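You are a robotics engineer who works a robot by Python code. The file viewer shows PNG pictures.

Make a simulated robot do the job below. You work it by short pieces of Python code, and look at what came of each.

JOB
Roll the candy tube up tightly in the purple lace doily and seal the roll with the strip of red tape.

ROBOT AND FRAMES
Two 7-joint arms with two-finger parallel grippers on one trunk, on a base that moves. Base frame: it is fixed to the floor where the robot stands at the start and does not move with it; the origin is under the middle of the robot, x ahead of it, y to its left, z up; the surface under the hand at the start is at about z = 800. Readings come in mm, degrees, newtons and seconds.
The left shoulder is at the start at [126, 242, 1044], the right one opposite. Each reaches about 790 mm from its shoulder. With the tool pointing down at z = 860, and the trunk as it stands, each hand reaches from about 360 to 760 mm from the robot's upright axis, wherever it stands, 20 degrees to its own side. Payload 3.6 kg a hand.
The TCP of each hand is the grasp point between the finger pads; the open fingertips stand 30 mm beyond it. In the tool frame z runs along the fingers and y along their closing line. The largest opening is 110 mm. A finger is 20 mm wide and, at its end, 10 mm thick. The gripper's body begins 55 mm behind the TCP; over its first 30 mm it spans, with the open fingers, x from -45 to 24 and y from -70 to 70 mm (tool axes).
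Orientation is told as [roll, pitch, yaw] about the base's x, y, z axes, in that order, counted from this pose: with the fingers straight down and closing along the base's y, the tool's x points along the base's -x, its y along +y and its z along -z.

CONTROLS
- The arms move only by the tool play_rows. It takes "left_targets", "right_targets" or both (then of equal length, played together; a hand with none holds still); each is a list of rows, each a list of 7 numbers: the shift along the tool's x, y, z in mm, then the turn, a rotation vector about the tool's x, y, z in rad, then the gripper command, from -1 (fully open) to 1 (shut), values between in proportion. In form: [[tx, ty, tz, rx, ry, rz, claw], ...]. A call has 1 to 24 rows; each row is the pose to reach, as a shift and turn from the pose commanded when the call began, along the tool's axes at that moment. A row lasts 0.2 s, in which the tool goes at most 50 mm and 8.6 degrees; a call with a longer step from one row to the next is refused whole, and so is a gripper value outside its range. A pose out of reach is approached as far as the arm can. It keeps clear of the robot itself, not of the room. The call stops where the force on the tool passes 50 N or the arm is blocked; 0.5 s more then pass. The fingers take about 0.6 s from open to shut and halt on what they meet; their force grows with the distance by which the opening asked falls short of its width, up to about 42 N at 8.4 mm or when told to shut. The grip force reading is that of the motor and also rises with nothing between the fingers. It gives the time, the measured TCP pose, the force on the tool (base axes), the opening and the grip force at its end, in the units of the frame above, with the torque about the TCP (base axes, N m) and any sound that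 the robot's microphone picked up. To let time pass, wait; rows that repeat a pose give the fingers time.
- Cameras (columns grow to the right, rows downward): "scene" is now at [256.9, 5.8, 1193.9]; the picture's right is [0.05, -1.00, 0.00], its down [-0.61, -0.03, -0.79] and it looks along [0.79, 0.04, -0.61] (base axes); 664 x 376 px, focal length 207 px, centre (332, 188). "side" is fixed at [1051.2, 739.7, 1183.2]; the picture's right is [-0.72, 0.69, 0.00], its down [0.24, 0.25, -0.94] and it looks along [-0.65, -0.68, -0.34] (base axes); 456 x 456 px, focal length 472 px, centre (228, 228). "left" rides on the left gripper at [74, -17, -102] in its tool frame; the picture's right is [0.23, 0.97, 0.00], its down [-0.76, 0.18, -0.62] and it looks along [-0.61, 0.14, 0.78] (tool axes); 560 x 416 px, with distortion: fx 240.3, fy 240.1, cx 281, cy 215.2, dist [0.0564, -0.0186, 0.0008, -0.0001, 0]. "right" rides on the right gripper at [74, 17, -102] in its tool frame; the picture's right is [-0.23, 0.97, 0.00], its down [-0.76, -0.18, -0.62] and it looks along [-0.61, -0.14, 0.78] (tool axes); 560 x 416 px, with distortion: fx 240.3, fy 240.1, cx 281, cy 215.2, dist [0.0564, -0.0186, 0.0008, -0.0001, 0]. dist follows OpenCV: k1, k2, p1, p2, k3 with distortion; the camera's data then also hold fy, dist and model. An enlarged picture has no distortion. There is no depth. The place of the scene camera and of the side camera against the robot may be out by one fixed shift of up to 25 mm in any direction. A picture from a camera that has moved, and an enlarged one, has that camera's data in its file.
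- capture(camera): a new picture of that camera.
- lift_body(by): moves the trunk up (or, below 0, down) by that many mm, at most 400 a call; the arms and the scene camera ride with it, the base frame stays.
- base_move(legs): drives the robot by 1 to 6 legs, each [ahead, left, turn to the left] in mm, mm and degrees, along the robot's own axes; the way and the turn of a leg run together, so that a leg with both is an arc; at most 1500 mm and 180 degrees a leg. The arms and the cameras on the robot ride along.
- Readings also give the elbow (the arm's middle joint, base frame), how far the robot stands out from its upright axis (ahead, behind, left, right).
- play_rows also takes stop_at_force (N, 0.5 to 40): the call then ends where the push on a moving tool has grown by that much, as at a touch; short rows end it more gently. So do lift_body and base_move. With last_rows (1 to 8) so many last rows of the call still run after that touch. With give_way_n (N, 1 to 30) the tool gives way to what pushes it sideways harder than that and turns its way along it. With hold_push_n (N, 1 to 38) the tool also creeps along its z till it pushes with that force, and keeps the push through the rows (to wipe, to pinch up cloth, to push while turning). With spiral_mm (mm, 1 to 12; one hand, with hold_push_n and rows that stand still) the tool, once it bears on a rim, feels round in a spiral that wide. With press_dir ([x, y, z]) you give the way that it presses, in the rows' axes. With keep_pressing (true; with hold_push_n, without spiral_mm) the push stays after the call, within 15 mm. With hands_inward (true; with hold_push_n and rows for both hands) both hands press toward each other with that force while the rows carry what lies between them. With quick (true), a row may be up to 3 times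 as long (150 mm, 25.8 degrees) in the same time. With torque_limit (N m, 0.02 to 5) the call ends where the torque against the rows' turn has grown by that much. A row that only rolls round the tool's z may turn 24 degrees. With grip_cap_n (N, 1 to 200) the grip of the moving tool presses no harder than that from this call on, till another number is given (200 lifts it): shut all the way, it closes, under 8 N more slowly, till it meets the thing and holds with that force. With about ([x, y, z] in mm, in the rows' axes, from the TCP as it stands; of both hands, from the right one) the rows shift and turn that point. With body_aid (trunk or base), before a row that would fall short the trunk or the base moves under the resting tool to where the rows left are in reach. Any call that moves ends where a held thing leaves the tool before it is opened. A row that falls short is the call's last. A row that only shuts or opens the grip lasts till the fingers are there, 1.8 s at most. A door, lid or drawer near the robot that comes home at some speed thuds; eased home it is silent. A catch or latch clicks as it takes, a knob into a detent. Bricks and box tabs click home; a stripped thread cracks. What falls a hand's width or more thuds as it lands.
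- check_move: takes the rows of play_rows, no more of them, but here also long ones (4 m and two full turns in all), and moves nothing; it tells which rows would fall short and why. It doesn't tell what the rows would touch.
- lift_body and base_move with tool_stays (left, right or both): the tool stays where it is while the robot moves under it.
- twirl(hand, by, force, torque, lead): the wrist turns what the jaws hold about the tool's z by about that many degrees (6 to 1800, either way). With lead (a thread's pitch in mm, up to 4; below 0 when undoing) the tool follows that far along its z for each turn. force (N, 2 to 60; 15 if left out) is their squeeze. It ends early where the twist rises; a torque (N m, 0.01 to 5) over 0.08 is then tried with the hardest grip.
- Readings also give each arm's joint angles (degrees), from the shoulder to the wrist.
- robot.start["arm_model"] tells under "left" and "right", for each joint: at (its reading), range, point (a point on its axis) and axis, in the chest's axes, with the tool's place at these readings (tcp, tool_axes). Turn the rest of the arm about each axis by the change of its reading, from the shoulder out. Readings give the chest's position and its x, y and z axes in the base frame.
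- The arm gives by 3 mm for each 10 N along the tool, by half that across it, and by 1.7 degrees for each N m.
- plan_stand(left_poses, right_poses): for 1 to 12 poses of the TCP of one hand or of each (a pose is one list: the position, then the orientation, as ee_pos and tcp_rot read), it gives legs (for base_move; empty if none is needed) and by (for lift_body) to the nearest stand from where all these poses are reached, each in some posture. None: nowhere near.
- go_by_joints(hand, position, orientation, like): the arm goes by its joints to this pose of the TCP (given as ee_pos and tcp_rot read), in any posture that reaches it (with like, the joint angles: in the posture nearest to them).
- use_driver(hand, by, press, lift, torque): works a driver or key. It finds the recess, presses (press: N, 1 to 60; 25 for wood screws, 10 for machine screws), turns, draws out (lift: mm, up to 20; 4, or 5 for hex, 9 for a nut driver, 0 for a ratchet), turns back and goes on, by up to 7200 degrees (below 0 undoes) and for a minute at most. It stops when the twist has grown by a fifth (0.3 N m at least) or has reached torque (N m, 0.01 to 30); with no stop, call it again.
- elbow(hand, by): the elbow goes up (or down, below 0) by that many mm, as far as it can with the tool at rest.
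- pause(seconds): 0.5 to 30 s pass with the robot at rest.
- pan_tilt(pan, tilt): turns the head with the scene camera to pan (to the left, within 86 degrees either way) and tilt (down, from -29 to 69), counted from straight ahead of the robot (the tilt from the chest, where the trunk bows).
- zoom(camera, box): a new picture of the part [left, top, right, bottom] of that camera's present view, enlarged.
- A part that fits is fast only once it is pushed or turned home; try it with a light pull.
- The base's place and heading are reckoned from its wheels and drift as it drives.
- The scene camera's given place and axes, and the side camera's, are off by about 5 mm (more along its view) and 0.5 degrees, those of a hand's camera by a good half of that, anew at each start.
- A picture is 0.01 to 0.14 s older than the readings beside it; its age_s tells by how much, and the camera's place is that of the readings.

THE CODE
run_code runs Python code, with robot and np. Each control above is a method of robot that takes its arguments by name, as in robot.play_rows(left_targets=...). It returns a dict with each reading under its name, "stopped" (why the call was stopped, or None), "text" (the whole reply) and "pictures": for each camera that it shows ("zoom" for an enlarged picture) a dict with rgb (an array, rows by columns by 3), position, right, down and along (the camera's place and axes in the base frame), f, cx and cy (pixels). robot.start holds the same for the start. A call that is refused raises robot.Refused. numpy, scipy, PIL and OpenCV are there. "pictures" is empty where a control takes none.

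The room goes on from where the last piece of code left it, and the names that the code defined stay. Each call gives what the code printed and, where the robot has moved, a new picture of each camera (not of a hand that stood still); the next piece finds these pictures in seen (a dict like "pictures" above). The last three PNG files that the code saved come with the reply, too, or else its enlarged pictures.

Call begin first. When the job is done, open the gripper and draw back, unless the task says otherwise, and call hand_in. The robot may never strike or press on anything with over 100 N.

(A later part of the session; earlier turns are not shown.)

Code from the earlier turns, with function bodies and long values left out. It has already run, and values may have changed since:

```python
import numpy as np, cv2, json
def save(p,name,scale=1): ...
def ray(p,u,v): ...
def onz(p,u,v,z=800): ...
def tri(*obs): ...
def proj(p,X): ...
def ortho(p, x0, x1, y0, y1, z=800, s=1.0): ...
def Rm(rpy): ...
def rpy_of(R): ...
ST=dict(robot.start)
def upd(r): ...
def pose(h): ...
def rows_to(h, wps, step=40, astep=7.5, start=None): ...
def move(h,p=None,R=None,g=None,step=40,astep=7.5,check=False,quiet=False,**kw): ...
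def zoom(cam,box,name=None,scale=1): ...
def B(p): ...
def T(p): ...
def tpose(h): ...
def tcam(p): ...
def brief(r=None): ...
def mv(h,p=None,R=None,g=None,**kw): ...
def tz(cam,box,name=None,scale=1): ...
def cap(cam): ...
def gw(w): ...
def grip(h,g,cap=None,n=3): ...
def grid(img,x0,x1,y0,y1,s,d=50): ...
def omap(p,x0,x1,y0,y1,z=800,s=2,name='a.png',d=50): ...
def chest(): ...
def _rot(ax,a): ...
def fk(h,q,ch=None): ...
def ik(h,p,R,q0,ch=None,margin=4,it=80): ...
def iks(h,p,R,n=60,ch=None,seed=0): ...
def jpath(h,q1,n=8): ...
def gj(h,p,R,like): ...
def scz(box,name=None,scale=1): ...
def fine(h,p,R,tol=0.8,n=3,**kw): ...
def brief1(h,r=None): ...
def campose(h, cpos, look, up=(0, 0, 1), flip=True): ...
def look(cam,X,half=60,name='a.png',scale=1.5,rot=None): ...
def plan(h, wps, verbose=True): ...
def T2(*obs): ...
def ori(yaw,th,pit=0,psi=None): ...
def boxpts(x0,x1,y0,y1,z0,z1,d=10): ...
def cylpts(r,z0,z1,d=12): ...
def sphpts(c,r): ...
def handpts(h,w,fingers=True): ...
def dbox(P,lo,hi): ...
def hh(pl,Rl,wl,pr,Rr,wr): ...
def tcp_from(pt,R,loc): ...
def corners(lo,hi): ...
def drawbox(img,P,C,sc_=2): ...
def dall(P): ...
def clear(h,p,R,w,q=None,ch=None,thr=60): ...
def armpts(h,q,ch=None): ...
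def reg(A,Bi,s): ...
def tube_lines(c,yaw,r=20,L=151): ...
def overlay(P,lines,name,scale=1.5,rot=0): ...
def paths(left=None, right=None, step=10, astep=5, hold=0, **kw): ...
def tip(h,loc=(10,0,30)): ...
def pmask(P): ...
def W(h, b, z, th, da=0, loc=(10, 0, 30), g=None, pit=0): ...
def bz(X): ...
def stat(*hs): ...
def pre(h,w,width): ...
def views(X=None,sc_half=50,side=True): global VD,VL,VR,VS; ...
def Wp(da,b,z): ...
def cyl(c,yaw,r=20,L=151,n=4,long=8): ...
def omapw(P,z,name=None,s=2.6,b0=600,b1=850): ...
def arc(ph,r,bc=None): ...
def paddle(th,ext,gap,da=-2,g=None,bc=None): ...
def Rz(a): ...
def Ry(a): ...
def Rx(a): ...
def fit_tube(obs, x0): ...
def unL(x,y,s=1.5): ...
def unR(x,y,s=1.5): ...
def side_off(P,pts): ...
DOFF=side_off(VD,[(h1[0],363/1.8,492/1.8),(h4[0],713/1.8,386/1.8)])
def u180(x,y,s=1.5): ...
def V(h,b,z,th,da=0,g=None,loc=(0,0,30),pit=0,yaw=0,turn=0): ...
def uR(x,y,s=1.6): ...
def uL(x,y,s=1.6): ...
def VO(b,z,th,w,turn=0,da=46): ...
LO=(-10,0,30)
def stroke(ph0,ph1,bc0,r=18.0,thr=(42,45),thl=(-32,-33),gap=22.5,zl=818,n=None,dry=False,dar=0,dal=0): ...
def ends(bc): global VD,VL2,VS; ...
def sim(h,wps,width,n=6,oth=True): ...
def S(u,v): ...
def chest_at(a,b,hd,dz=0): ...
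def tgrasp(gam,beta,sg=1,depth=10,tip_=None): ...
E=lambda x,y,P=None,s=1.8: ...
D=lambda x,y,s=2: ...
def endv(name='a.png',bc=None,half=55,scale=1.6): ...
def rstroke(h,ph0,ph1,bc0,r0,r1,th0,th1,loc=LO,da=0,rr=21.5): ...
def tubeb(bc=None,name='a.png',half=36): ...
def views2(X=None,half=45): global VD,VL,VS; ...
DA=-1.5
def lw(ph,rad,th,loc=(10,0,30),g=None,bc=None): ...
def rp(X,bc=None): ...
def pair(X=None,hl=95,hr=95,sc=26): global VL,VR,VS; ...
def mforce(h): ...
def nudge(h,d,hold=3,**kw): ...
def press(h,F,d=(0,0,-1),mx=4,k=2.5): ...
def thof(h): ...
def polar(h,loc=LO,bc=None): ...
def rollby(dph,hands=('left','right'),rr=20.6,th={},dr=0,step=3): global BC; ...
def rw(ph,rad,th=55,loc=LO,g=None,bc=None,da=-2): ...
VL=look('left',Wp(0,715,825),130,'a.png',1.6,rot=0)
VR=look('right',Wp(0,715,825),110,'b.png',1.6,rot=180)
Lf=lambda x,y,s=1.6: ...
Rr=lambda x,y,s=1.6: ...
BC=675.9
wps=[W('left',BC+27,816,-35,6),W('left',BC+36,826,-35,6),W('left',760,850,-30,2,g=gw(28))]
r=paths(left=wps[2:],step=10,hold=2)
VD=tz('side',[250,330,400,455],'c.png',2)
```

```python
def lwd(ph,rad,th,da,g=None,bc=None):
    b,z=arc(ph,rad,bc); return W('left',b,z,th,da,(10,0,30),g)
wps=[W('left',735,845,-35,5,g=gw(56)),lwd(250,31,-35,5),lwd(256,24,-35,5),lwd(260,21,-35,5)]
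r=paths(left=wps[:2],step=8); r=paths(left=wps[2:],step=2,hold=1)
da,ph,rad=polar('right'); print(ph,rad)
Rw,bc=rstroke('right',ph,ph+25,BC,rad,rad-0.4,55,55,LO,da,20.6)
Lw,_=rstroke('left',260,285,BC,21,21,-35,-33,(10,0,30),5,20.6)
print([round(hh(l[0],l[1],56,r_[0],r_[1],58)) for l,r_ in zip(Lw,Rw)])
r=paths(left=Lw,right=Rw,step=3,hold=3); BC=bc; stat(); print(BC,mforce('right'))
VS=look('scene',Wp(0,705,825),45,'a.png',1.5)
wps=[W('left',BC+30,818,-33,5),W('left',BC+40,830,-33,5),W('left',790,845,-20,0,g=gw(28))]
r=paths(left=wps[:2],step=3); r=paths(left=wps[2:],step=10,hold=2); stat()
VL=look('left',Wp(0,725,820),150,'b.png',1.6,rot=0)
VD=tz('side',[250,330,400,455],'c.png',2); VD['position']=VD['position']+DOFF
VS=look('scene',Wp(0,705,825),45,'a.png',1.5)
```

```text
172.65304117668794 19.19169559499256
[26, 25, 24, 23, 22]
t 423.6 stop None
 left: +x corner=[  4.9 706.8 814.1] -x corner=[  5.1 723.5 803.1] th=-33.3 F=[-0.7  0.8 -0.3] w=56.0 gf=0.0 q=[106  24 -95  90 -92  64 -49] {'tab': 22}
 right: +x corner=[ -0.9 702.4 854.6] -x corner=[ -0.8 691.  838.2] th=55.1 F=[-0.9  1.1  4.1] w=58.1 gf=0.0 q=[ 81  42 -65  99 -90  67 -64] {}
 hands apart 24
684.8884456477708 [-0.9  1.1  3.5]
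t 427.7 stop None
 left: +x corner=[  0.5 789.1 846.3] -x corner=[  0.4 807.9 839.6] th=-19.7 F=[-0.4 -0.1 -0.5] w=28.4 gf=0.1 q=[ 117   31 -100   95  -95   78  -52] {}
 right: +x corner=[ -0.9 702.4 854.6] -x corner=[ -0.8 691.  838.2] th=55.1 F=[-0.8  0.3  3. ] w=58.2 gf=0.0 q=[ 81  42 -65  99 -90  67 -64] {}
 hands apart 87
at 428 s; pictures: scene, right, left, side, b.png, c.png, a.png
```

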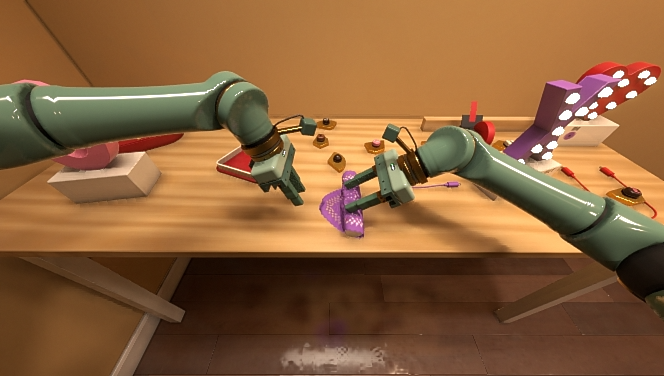

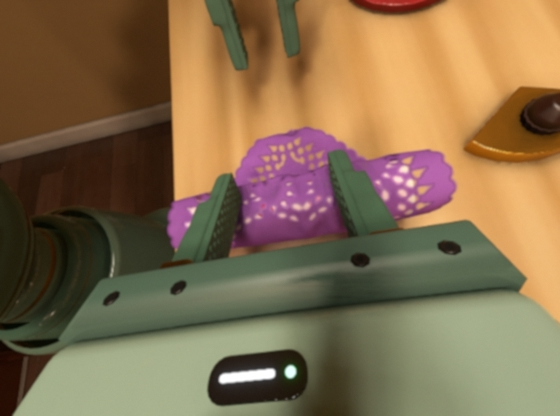

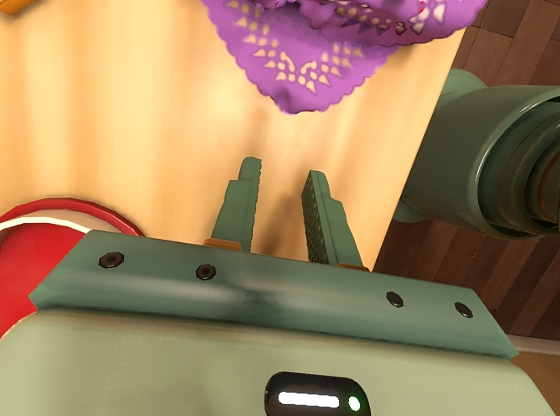

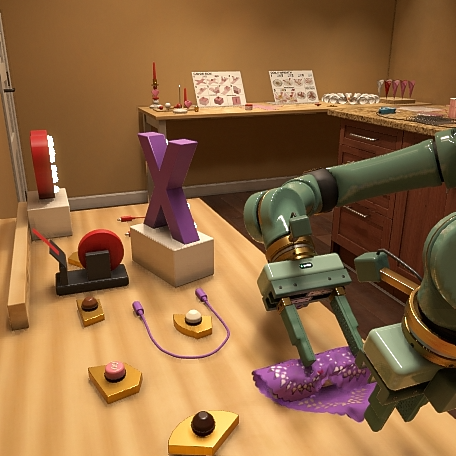

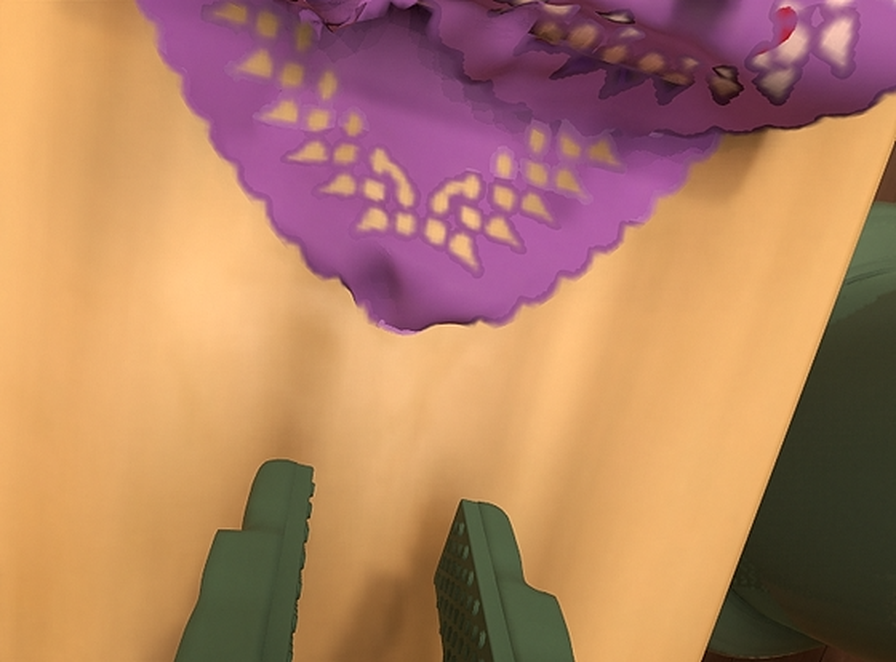

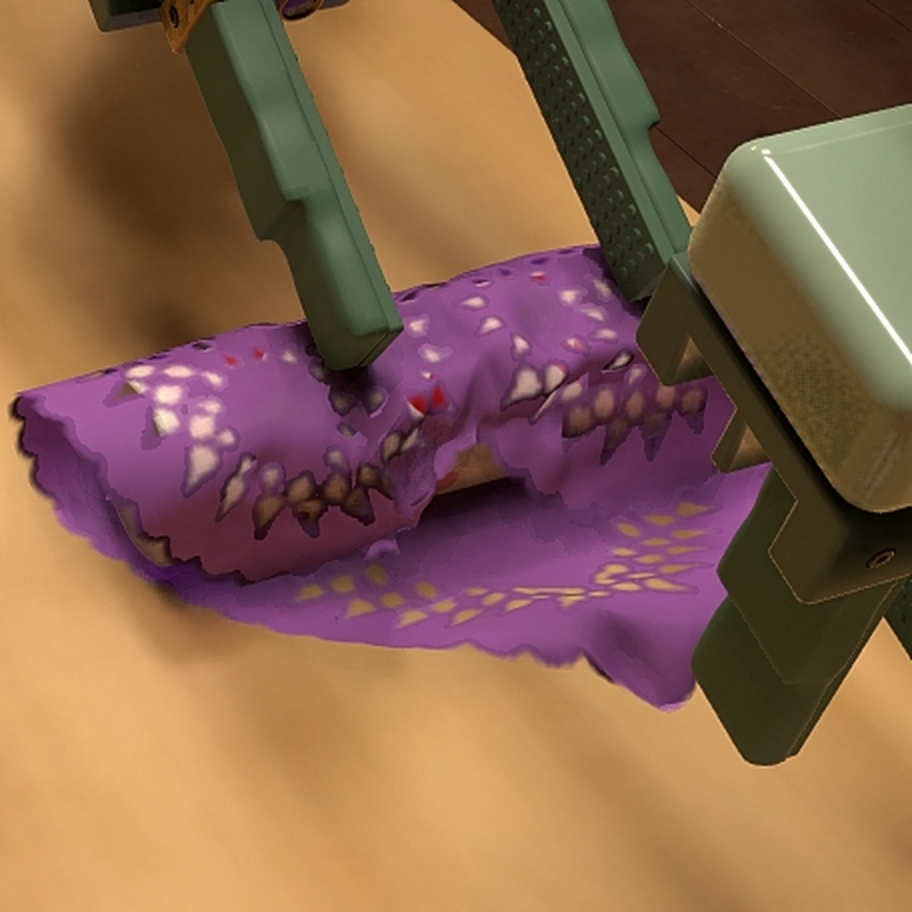

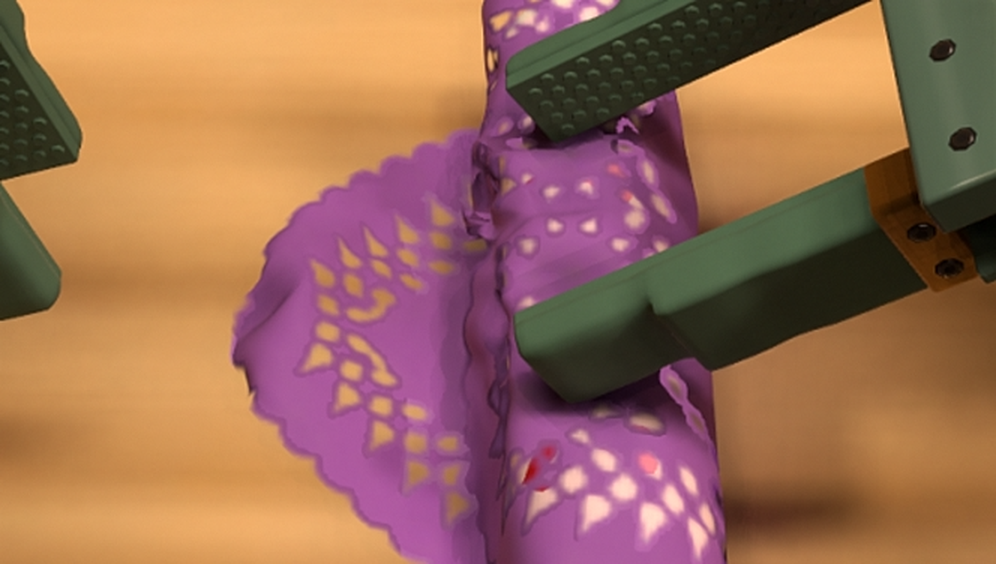

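```python
wps=[W('left',790,803,-16,DA,LO,gw(36))]
r=paths(left=wps,step=7,hold=1)
dz=bz(tip('left',LO))[2]-803; print(dz)
r=paths(left=[W('left',783,801.3-dz*0.5,-16,DA,LO),W('left',756,801.3-dz*0.5,-16,DA,LO)],step=3,hold=2); stat()
views2(Wp(0,715,822))
```

```text
-2.99143597404327
t 432.6 stop None
 left: +x corner=[ -0.5 737.6 809.3] -x corner=[ -0.5 756.9 803.8] th=-15.9 F=[0.4 0.2 0.2] w=36.2 gf=0.1 q=[ 114   20 -102   89  -99   77  -46] {}
 right: +x corner=[ -0.8 702.5 854.5] -x corner=[ -0.8 691.  838.1] th=55.1 F=[-0.1  1.4  3.3] w=58.2 gf=0.0 q=[ 81  42 -65  99 -90  67 -64] {}
 hands apart 37
at 433 s; pictures: scene, left, side, a.png, b.png, c.png
```

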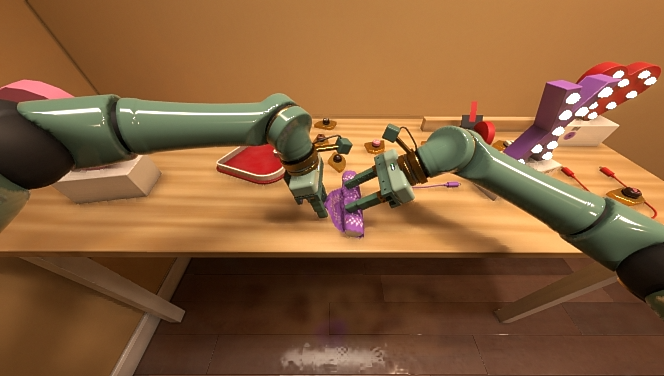

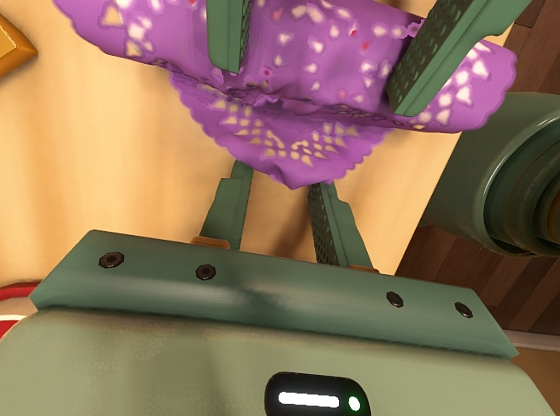

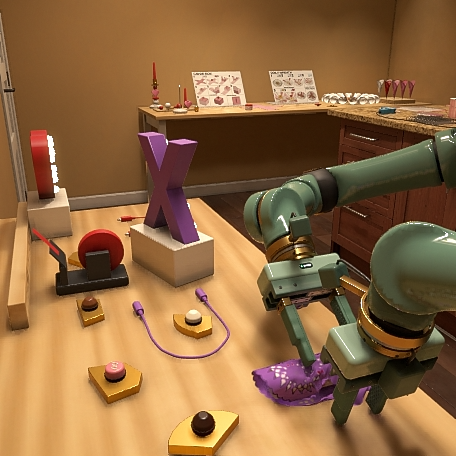

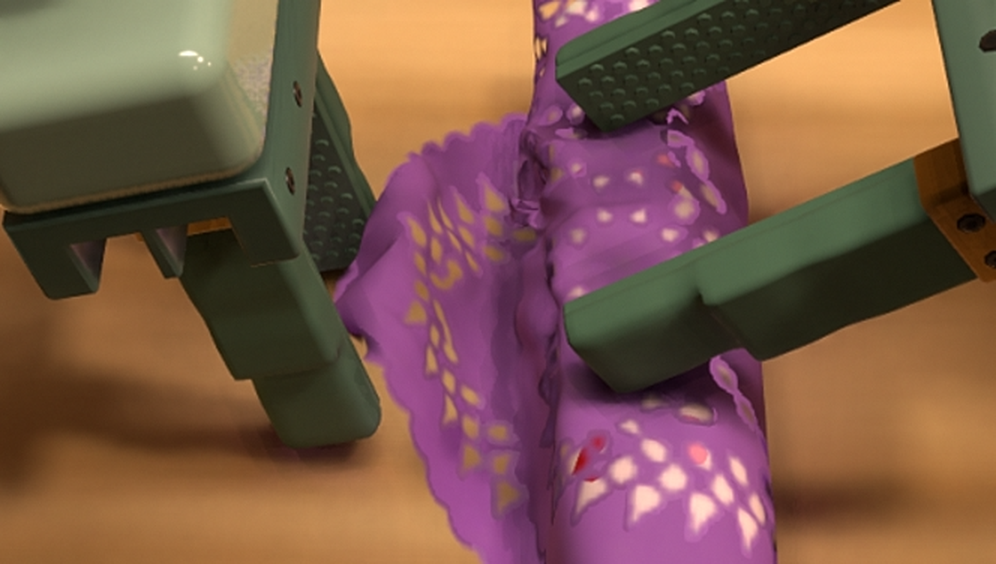

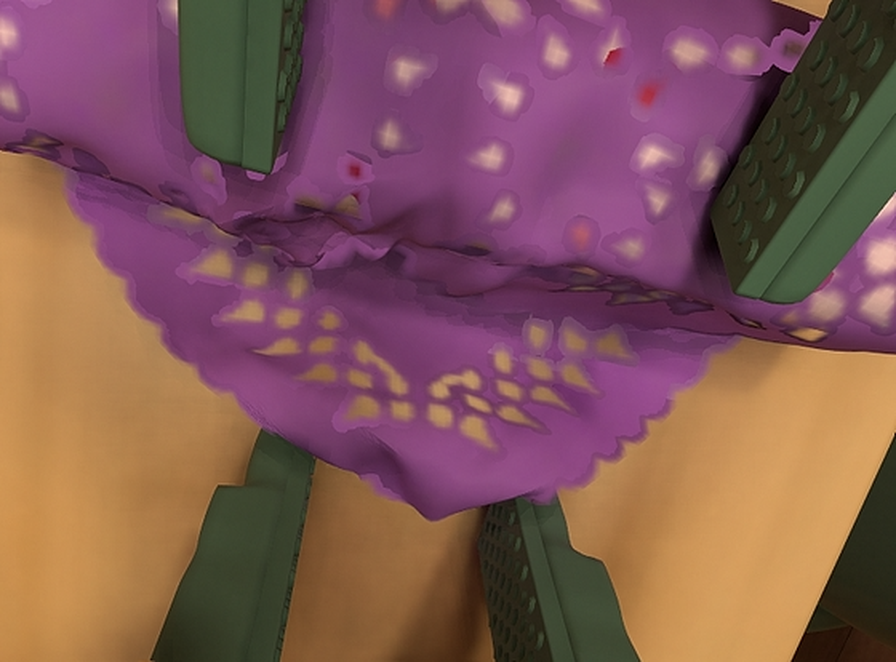

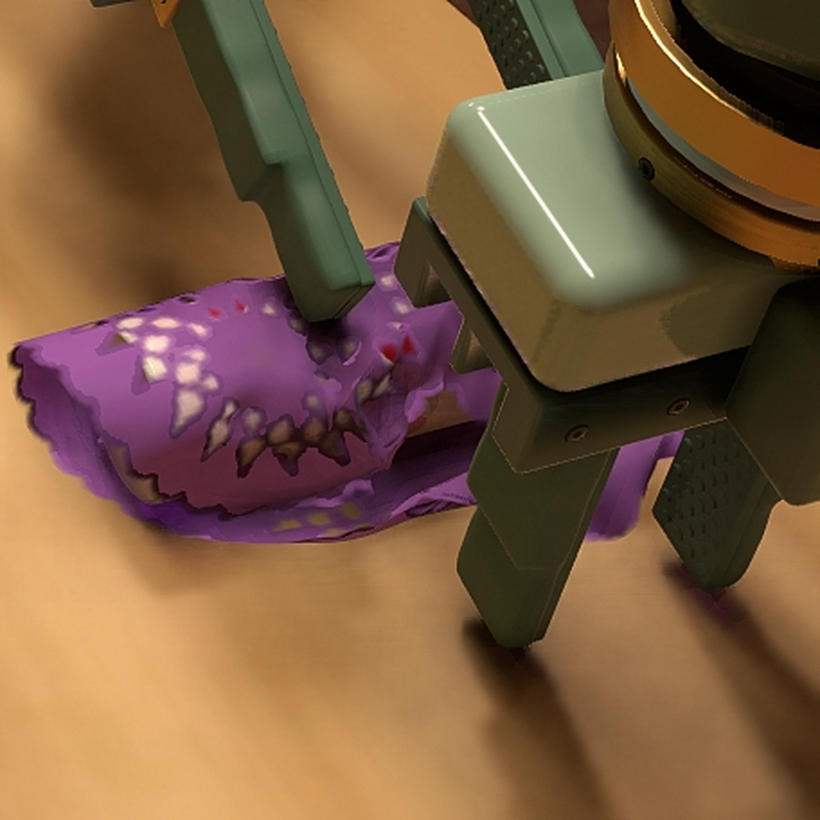

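```python
BC=684.6
wps=[W('left',734,817,-17,DA),W('left',728,824,-19,DA),W('left',720,830,-23,DA,g=gw(33)),W('left',712,833.5,-27,DA,g=gw(31))]
sim('left',wps,36)
r=paths(left=wps,step=2.5,hold=2); stat()
views2(Wp(0,700,830),36)
```

```text
[389. 752. 843.] [ 114.   20. -101.   90.  -98.   77.  -46.] err 0.0 hh 35 {'tab': 28}
[389. 747. 849.] [ 114.   21. -100.   90.  -98.   76.  -46.] err 0.0 hh 32 {'tab': 35}
[389. 741. 854.] [112.  22. -98.  90. -96.  74. -46.] err 0.0 hh 25 {}
[388. 735. 856.] [110.  23. -96.  91. -95.  71. -46.] err 0.0 hh 18 {}
t 436.5 stop None
 left: +x corner=[ -0.5 710.8 832.4] -x corner=[ -0.6 728.7 823.3] th=-27.0 F=[ 0.3  0.1 -0.1] w=30.4 gf=0.0 q=[110  23 -96  91 -96  71 -46] {}
 right: +x corner=[ -0.8 702.4 854.5] -x corner=[ -0.7 690.9 838.1] th=55.1 F=[0.2 0.9 3.4] w=58.2 gf=0.1 q=[ 81  42 -65  99 -90  67 -64] {}
 hands apart 18
at 437 s; pictures: scene, left, side, a.png, b.png, c.png
```

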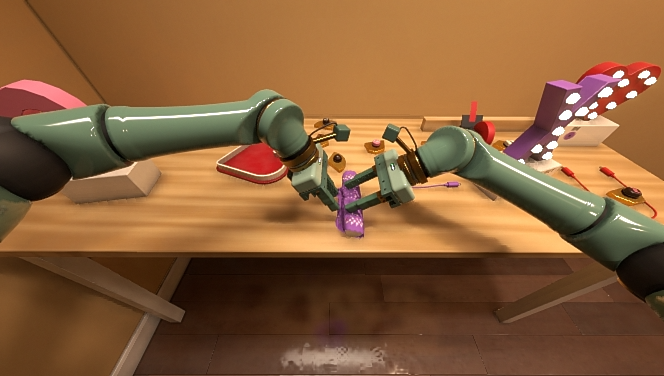

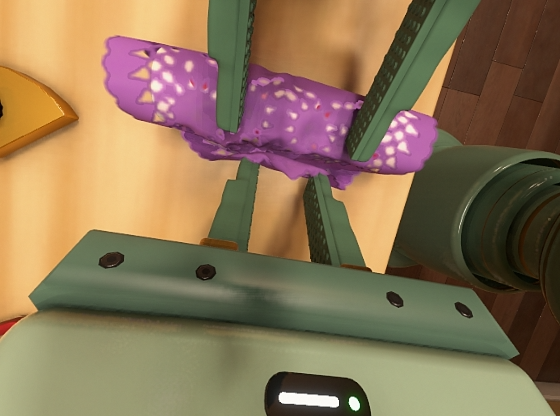

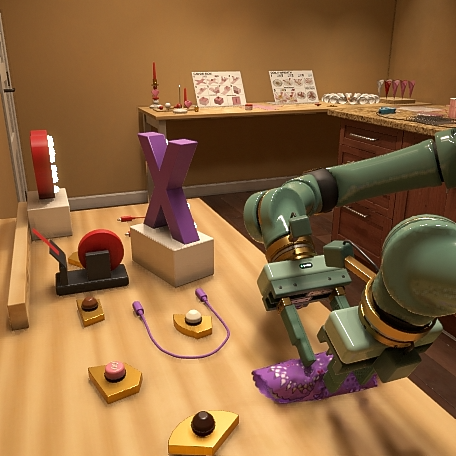

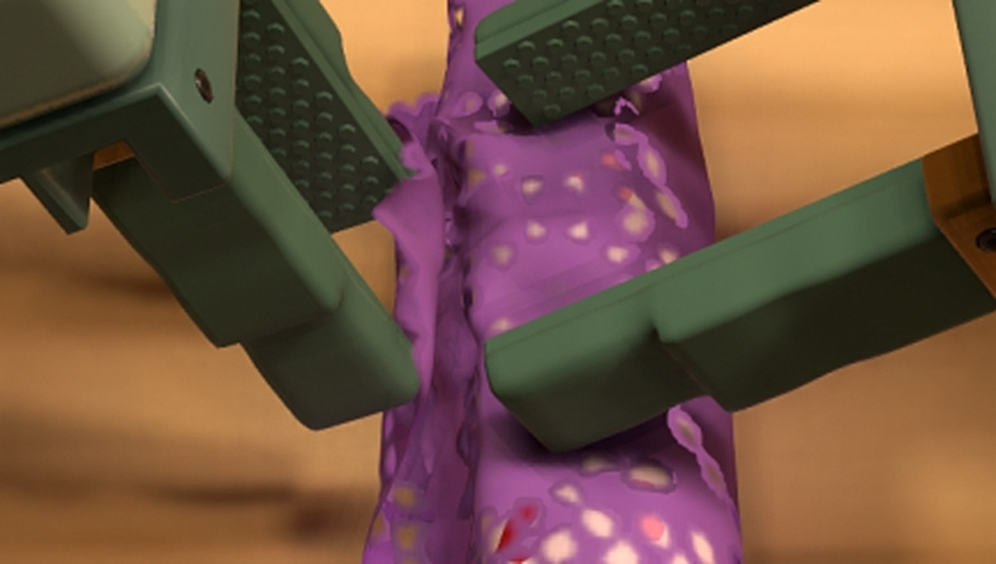

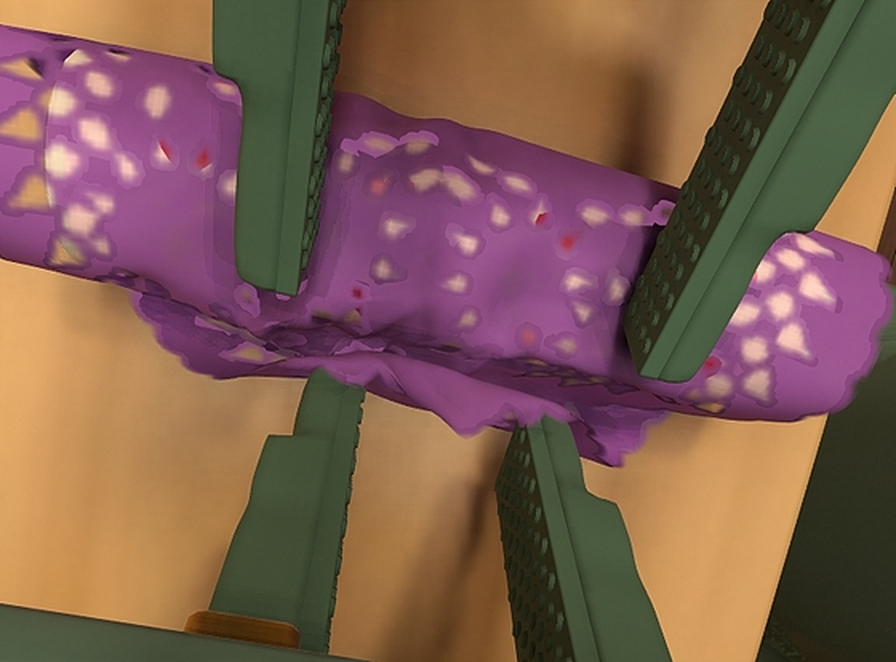

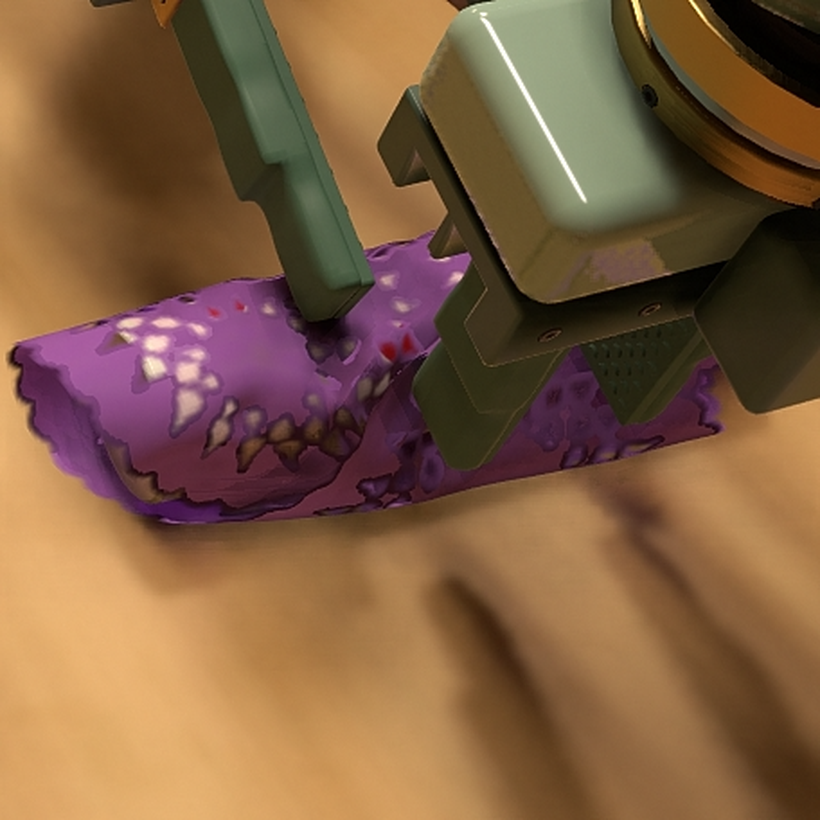

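```python
def both(ks,rr=20.6):
    # ks: (rel b, z, theta, roll) for the left +x corner; the right follows the roll
    global BC
    da,ph,rad=polar('right'); t0=thof('right'); Lw=[];Rw=[]
    for db,z,th,ro in ks:
        bc=BC+rr*np.radians(ro); b,zz=arc(ph+ro,rad,bc)
        Rw.append(W('right',b,zz,t0,da,LO)); Lw.append(W('left',bc+db,z,th,DA))
    print([round(hh(l[0],l[1],ST['left_grip_width'],r_[0],r_[1],58)) for l,r_ in zip(Lw,Rw)])
    r=paths(left=Lw,right=Rw,step=2.5,hold=3); BC=bc; stat(); print('BC',BC,mforce('left'),mforce('right'))
both([(22.5,838,-30,-5),(17,843,-34,-10)])
views2(Wp(0,695,832),36)
```

```text
[14, 9]
t 438.4 stop None
 left: +x corner=[ -0.6 698.2 844. ] -x corner=[ -0.6 714.8 832.8] th=-34.1 F=[0.6 0.5 0.2] w=30.4 gf=0.1 q=[107  25 -92  92 -93  67 -47] {}
 right: +x corner=[ -2.2 696.4 856.6] -x corner=[ -2.3 685.  840.2] th=55.2 F=[1.5 0.4 6.4] w=58.2 gf=0.1 q=[ 81  43 -64 100 -90  66 -65] {}
 hands apart 9
BC 681.0046217408917 [ 0.1 -0.  -0.1] [0.8 0.7 5.2]
at 438 s; pictures: scene, right, left, side, a.png, b.png, c.png
```

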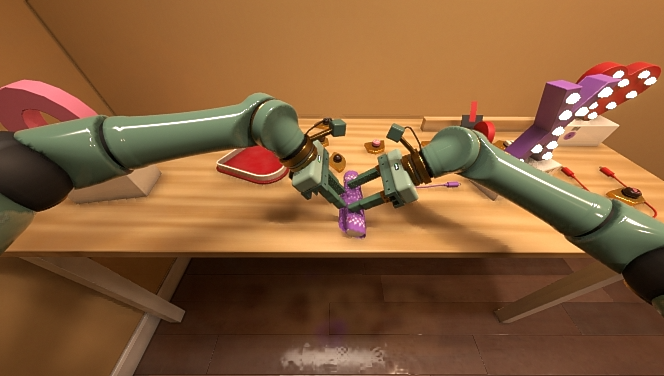

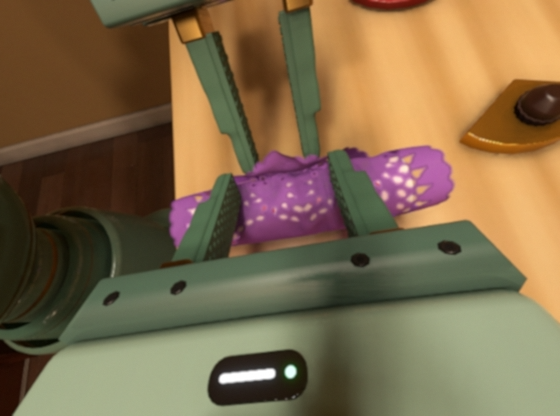

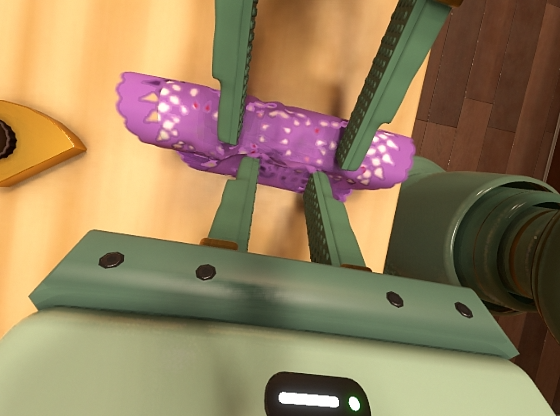

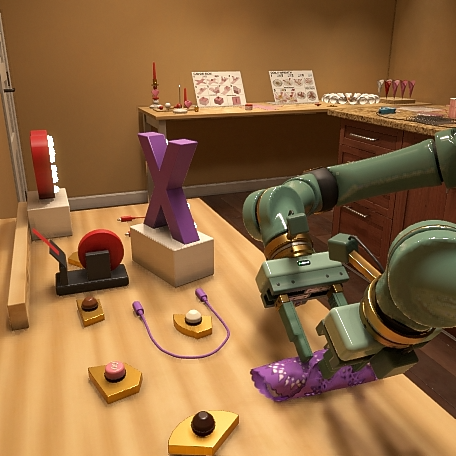

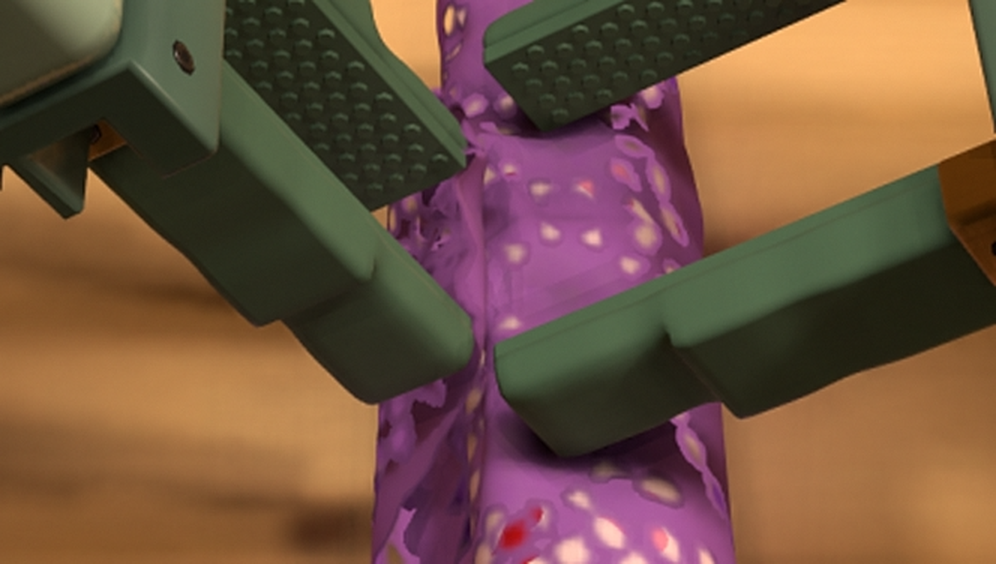

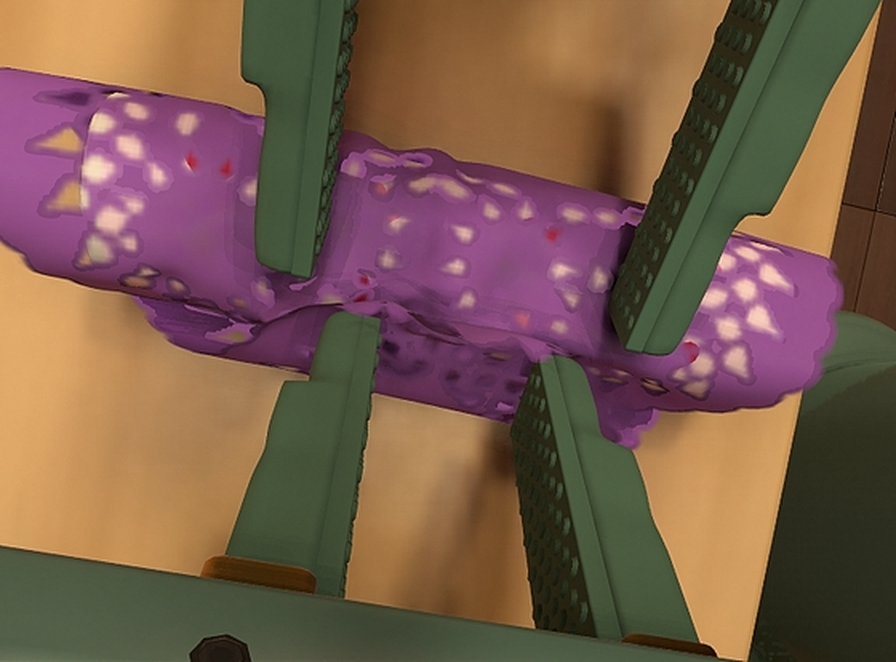

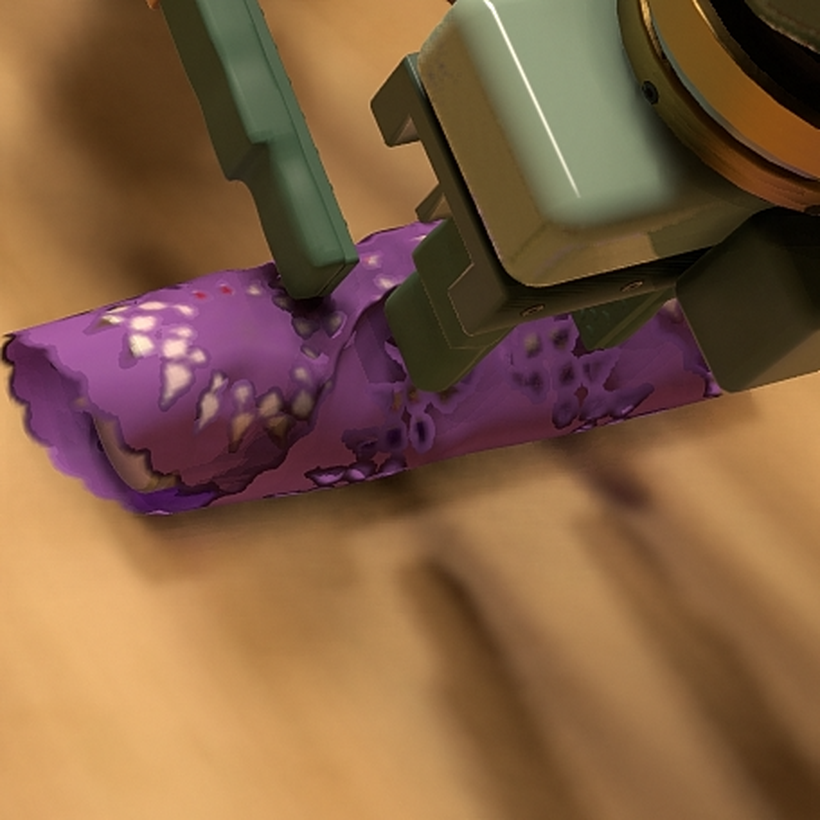

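```python
def face(th,rad,s,g=None,bc=None):
    b,z=arc(180-th,rad,bc); return W('left',b,z,th,DA,(s,0,30),g)
wps=[W('left',700,843,-46,DA),W('left',702,840,-58,DA),W('left',702.5,837,-66,DA),face(-66,23,-1)]
for w in wps: print(bz(w[0]+w[1]@np.array([10,0,30.])),bz(w[0]+w[1]@np.array([-10,0,30.])))
sim('left',wps,30)
r=paths(left=wps,step=2.5,astep=3,hold=3); stat(); print(mforce('left'),mforce('right'))
views2(Wp(0,695,832),36)
```

```text
[ -1.5 700.  843. ] [ -1.5 713.9 828.6]
[ -1.5 702.  840. ] [ -1.5 712.6 823. ]
[ -1.5 702.5 837. ] [ -1.5 710.6 818.7]
[ -1.5 697.5 840.2] [ -1.5 705.7 821.9]
[388. 729. 857.] [ 99.  30. -86.  94. -88.  58. -52.] err 0.0 hh 10 {}
[388. 733. 847.] [ 89.  33. -80.  94. -80.  52. -62.] err 0.0 hh 12 {'tab': 34}
[388. 734. 840.] [ 81.  34. -74.  93. -74.  49. -72.] err 0.001 hh 15 {'tab': 22, 'heartbox': 33}
[388. 729. 843.] [ 82.  33. -74.  93. -74.  49. -71.] err 0.0 hh 11 {'heartbox': 34, 'tab': 23}
t 442.1 stop None
 left: +x corner=[ -3.  698.8 840.9] -x corner=[ -2.9 707.  822.7] th=-65.8 F=[-0.   0.6 -0.2] w=30.4 gf=0.0 q=[ 82  34 -74  94 -75  48 -69] {}
 right: +x corner=[ -2.3 696.1 856.7] -x corner=[ -2.4 684.7 840.3] th=55.2 F=[1.2 0.5 5.7] w=58.3 gf=0.8 q=[ 81  43 -64 100 -90  66 -64] {}
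 hands apart 12
[-0.1  0.8  0. ] [1.3 0.4 4.4]
at 442 s; pictures: scene, left, side, a.png, b.png, c.png
```

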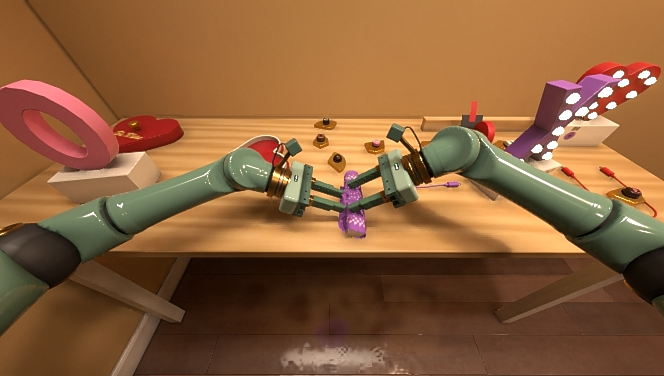

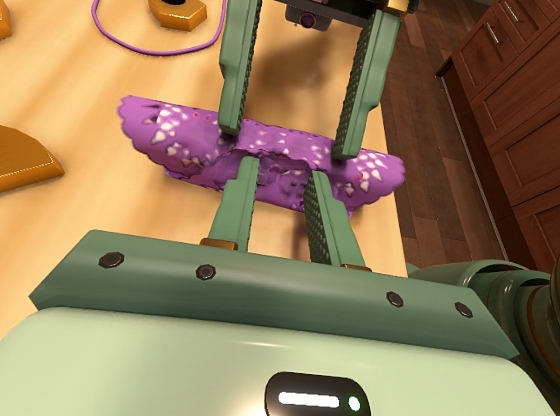

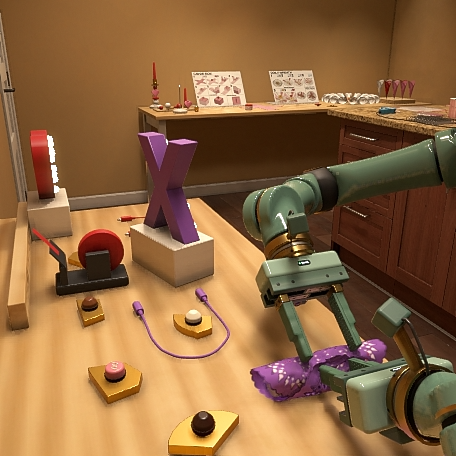

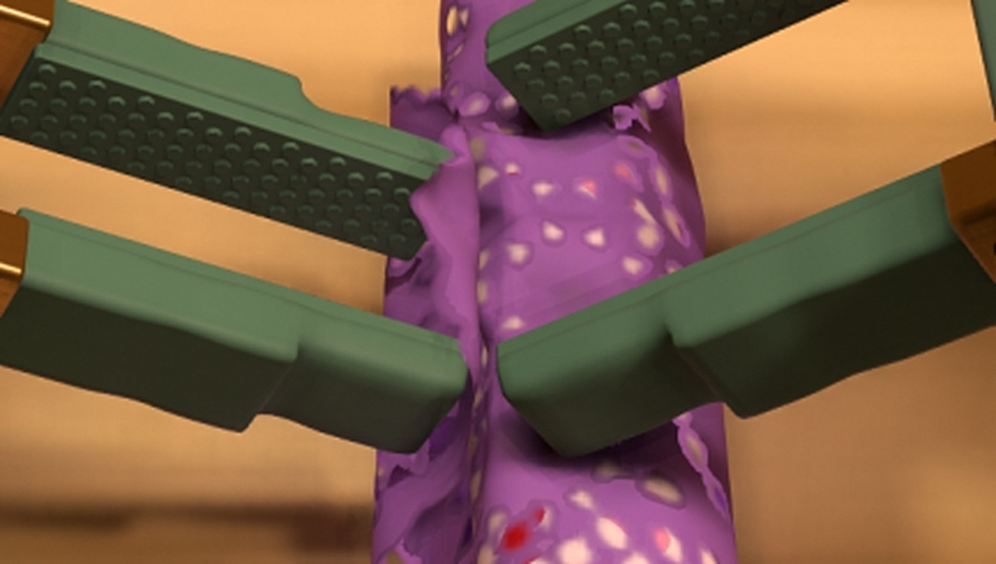

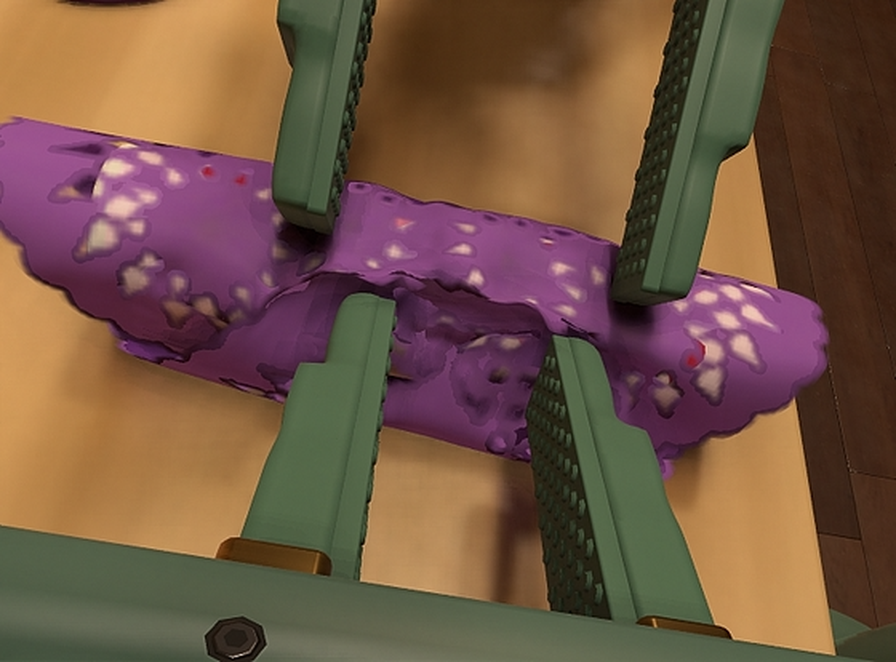

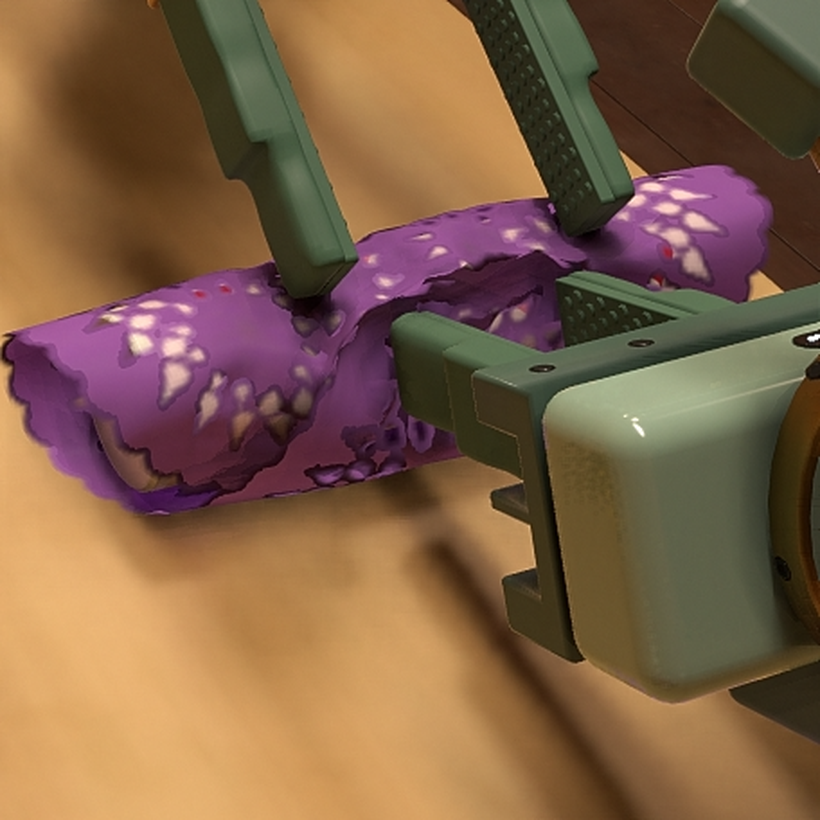

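```python
wps=[face(-66,22,-3),face(-66,21.8,-9),lw(238,21.3,-64,LO)]
sim('left',wps,30)
for w in wps:
    r=paths(left=[w],step=1.5,hold=3); print(np.round(polar('left'),1),mforce('left'),mforce('right'))
stat()
views2(Wp(0,695,832),36)
```

```text
[388. 727. 845.] [ 82.  33. -74.  93. -74.  49. -70.] err 0.0 hh 9 {'heartbox': 39, 'tab': 26}
[388. 725. 850.] [ 82.  33. -74.  93. -75.  49. -69.] err 0.0 hh 5 {'tab': 28}
[388. 722. 854.] [ 84.  32. -76.  93. -76.  50. -66.] err 0.0 hh 3 {'tab': 33}
[ -1.6 260.3  23.2] [-0.5  1.5 -0.3] [ 0.9 -0.7  4.3]
[ -1.7 252.   21.5] [-0.6  2.8 -0.4] [ 0.8 -1.3  4.8]
[ -1.7 239.6  22. ] [-0.3  2.  -0.6] [ 0.6 -1.4  5.1]
t 446.6 stop None
 left: +x corner=[ -1.7 691.2 849.9] -x corner=[ -1.7 700.  832. ] th=-64.0 F=[ 0.7  1.6 -0.3] w=30.5 gf=0.1 q=[ 84  32 -76  93 -76  50 -66] {}
 right: +x corner=[ -1.1 696.  855.8] -x corner=[ -1.2 684.6 839.4] th=55.2 F=[ 0.2 -1.2  6. ] w=58.2 gf=0.3 q=[ 81  43 -64 100 -90  67 -64] {}
 hands apart 4
at 447 s; pictures: scene, left, side, a.png, b.png, c.png
```

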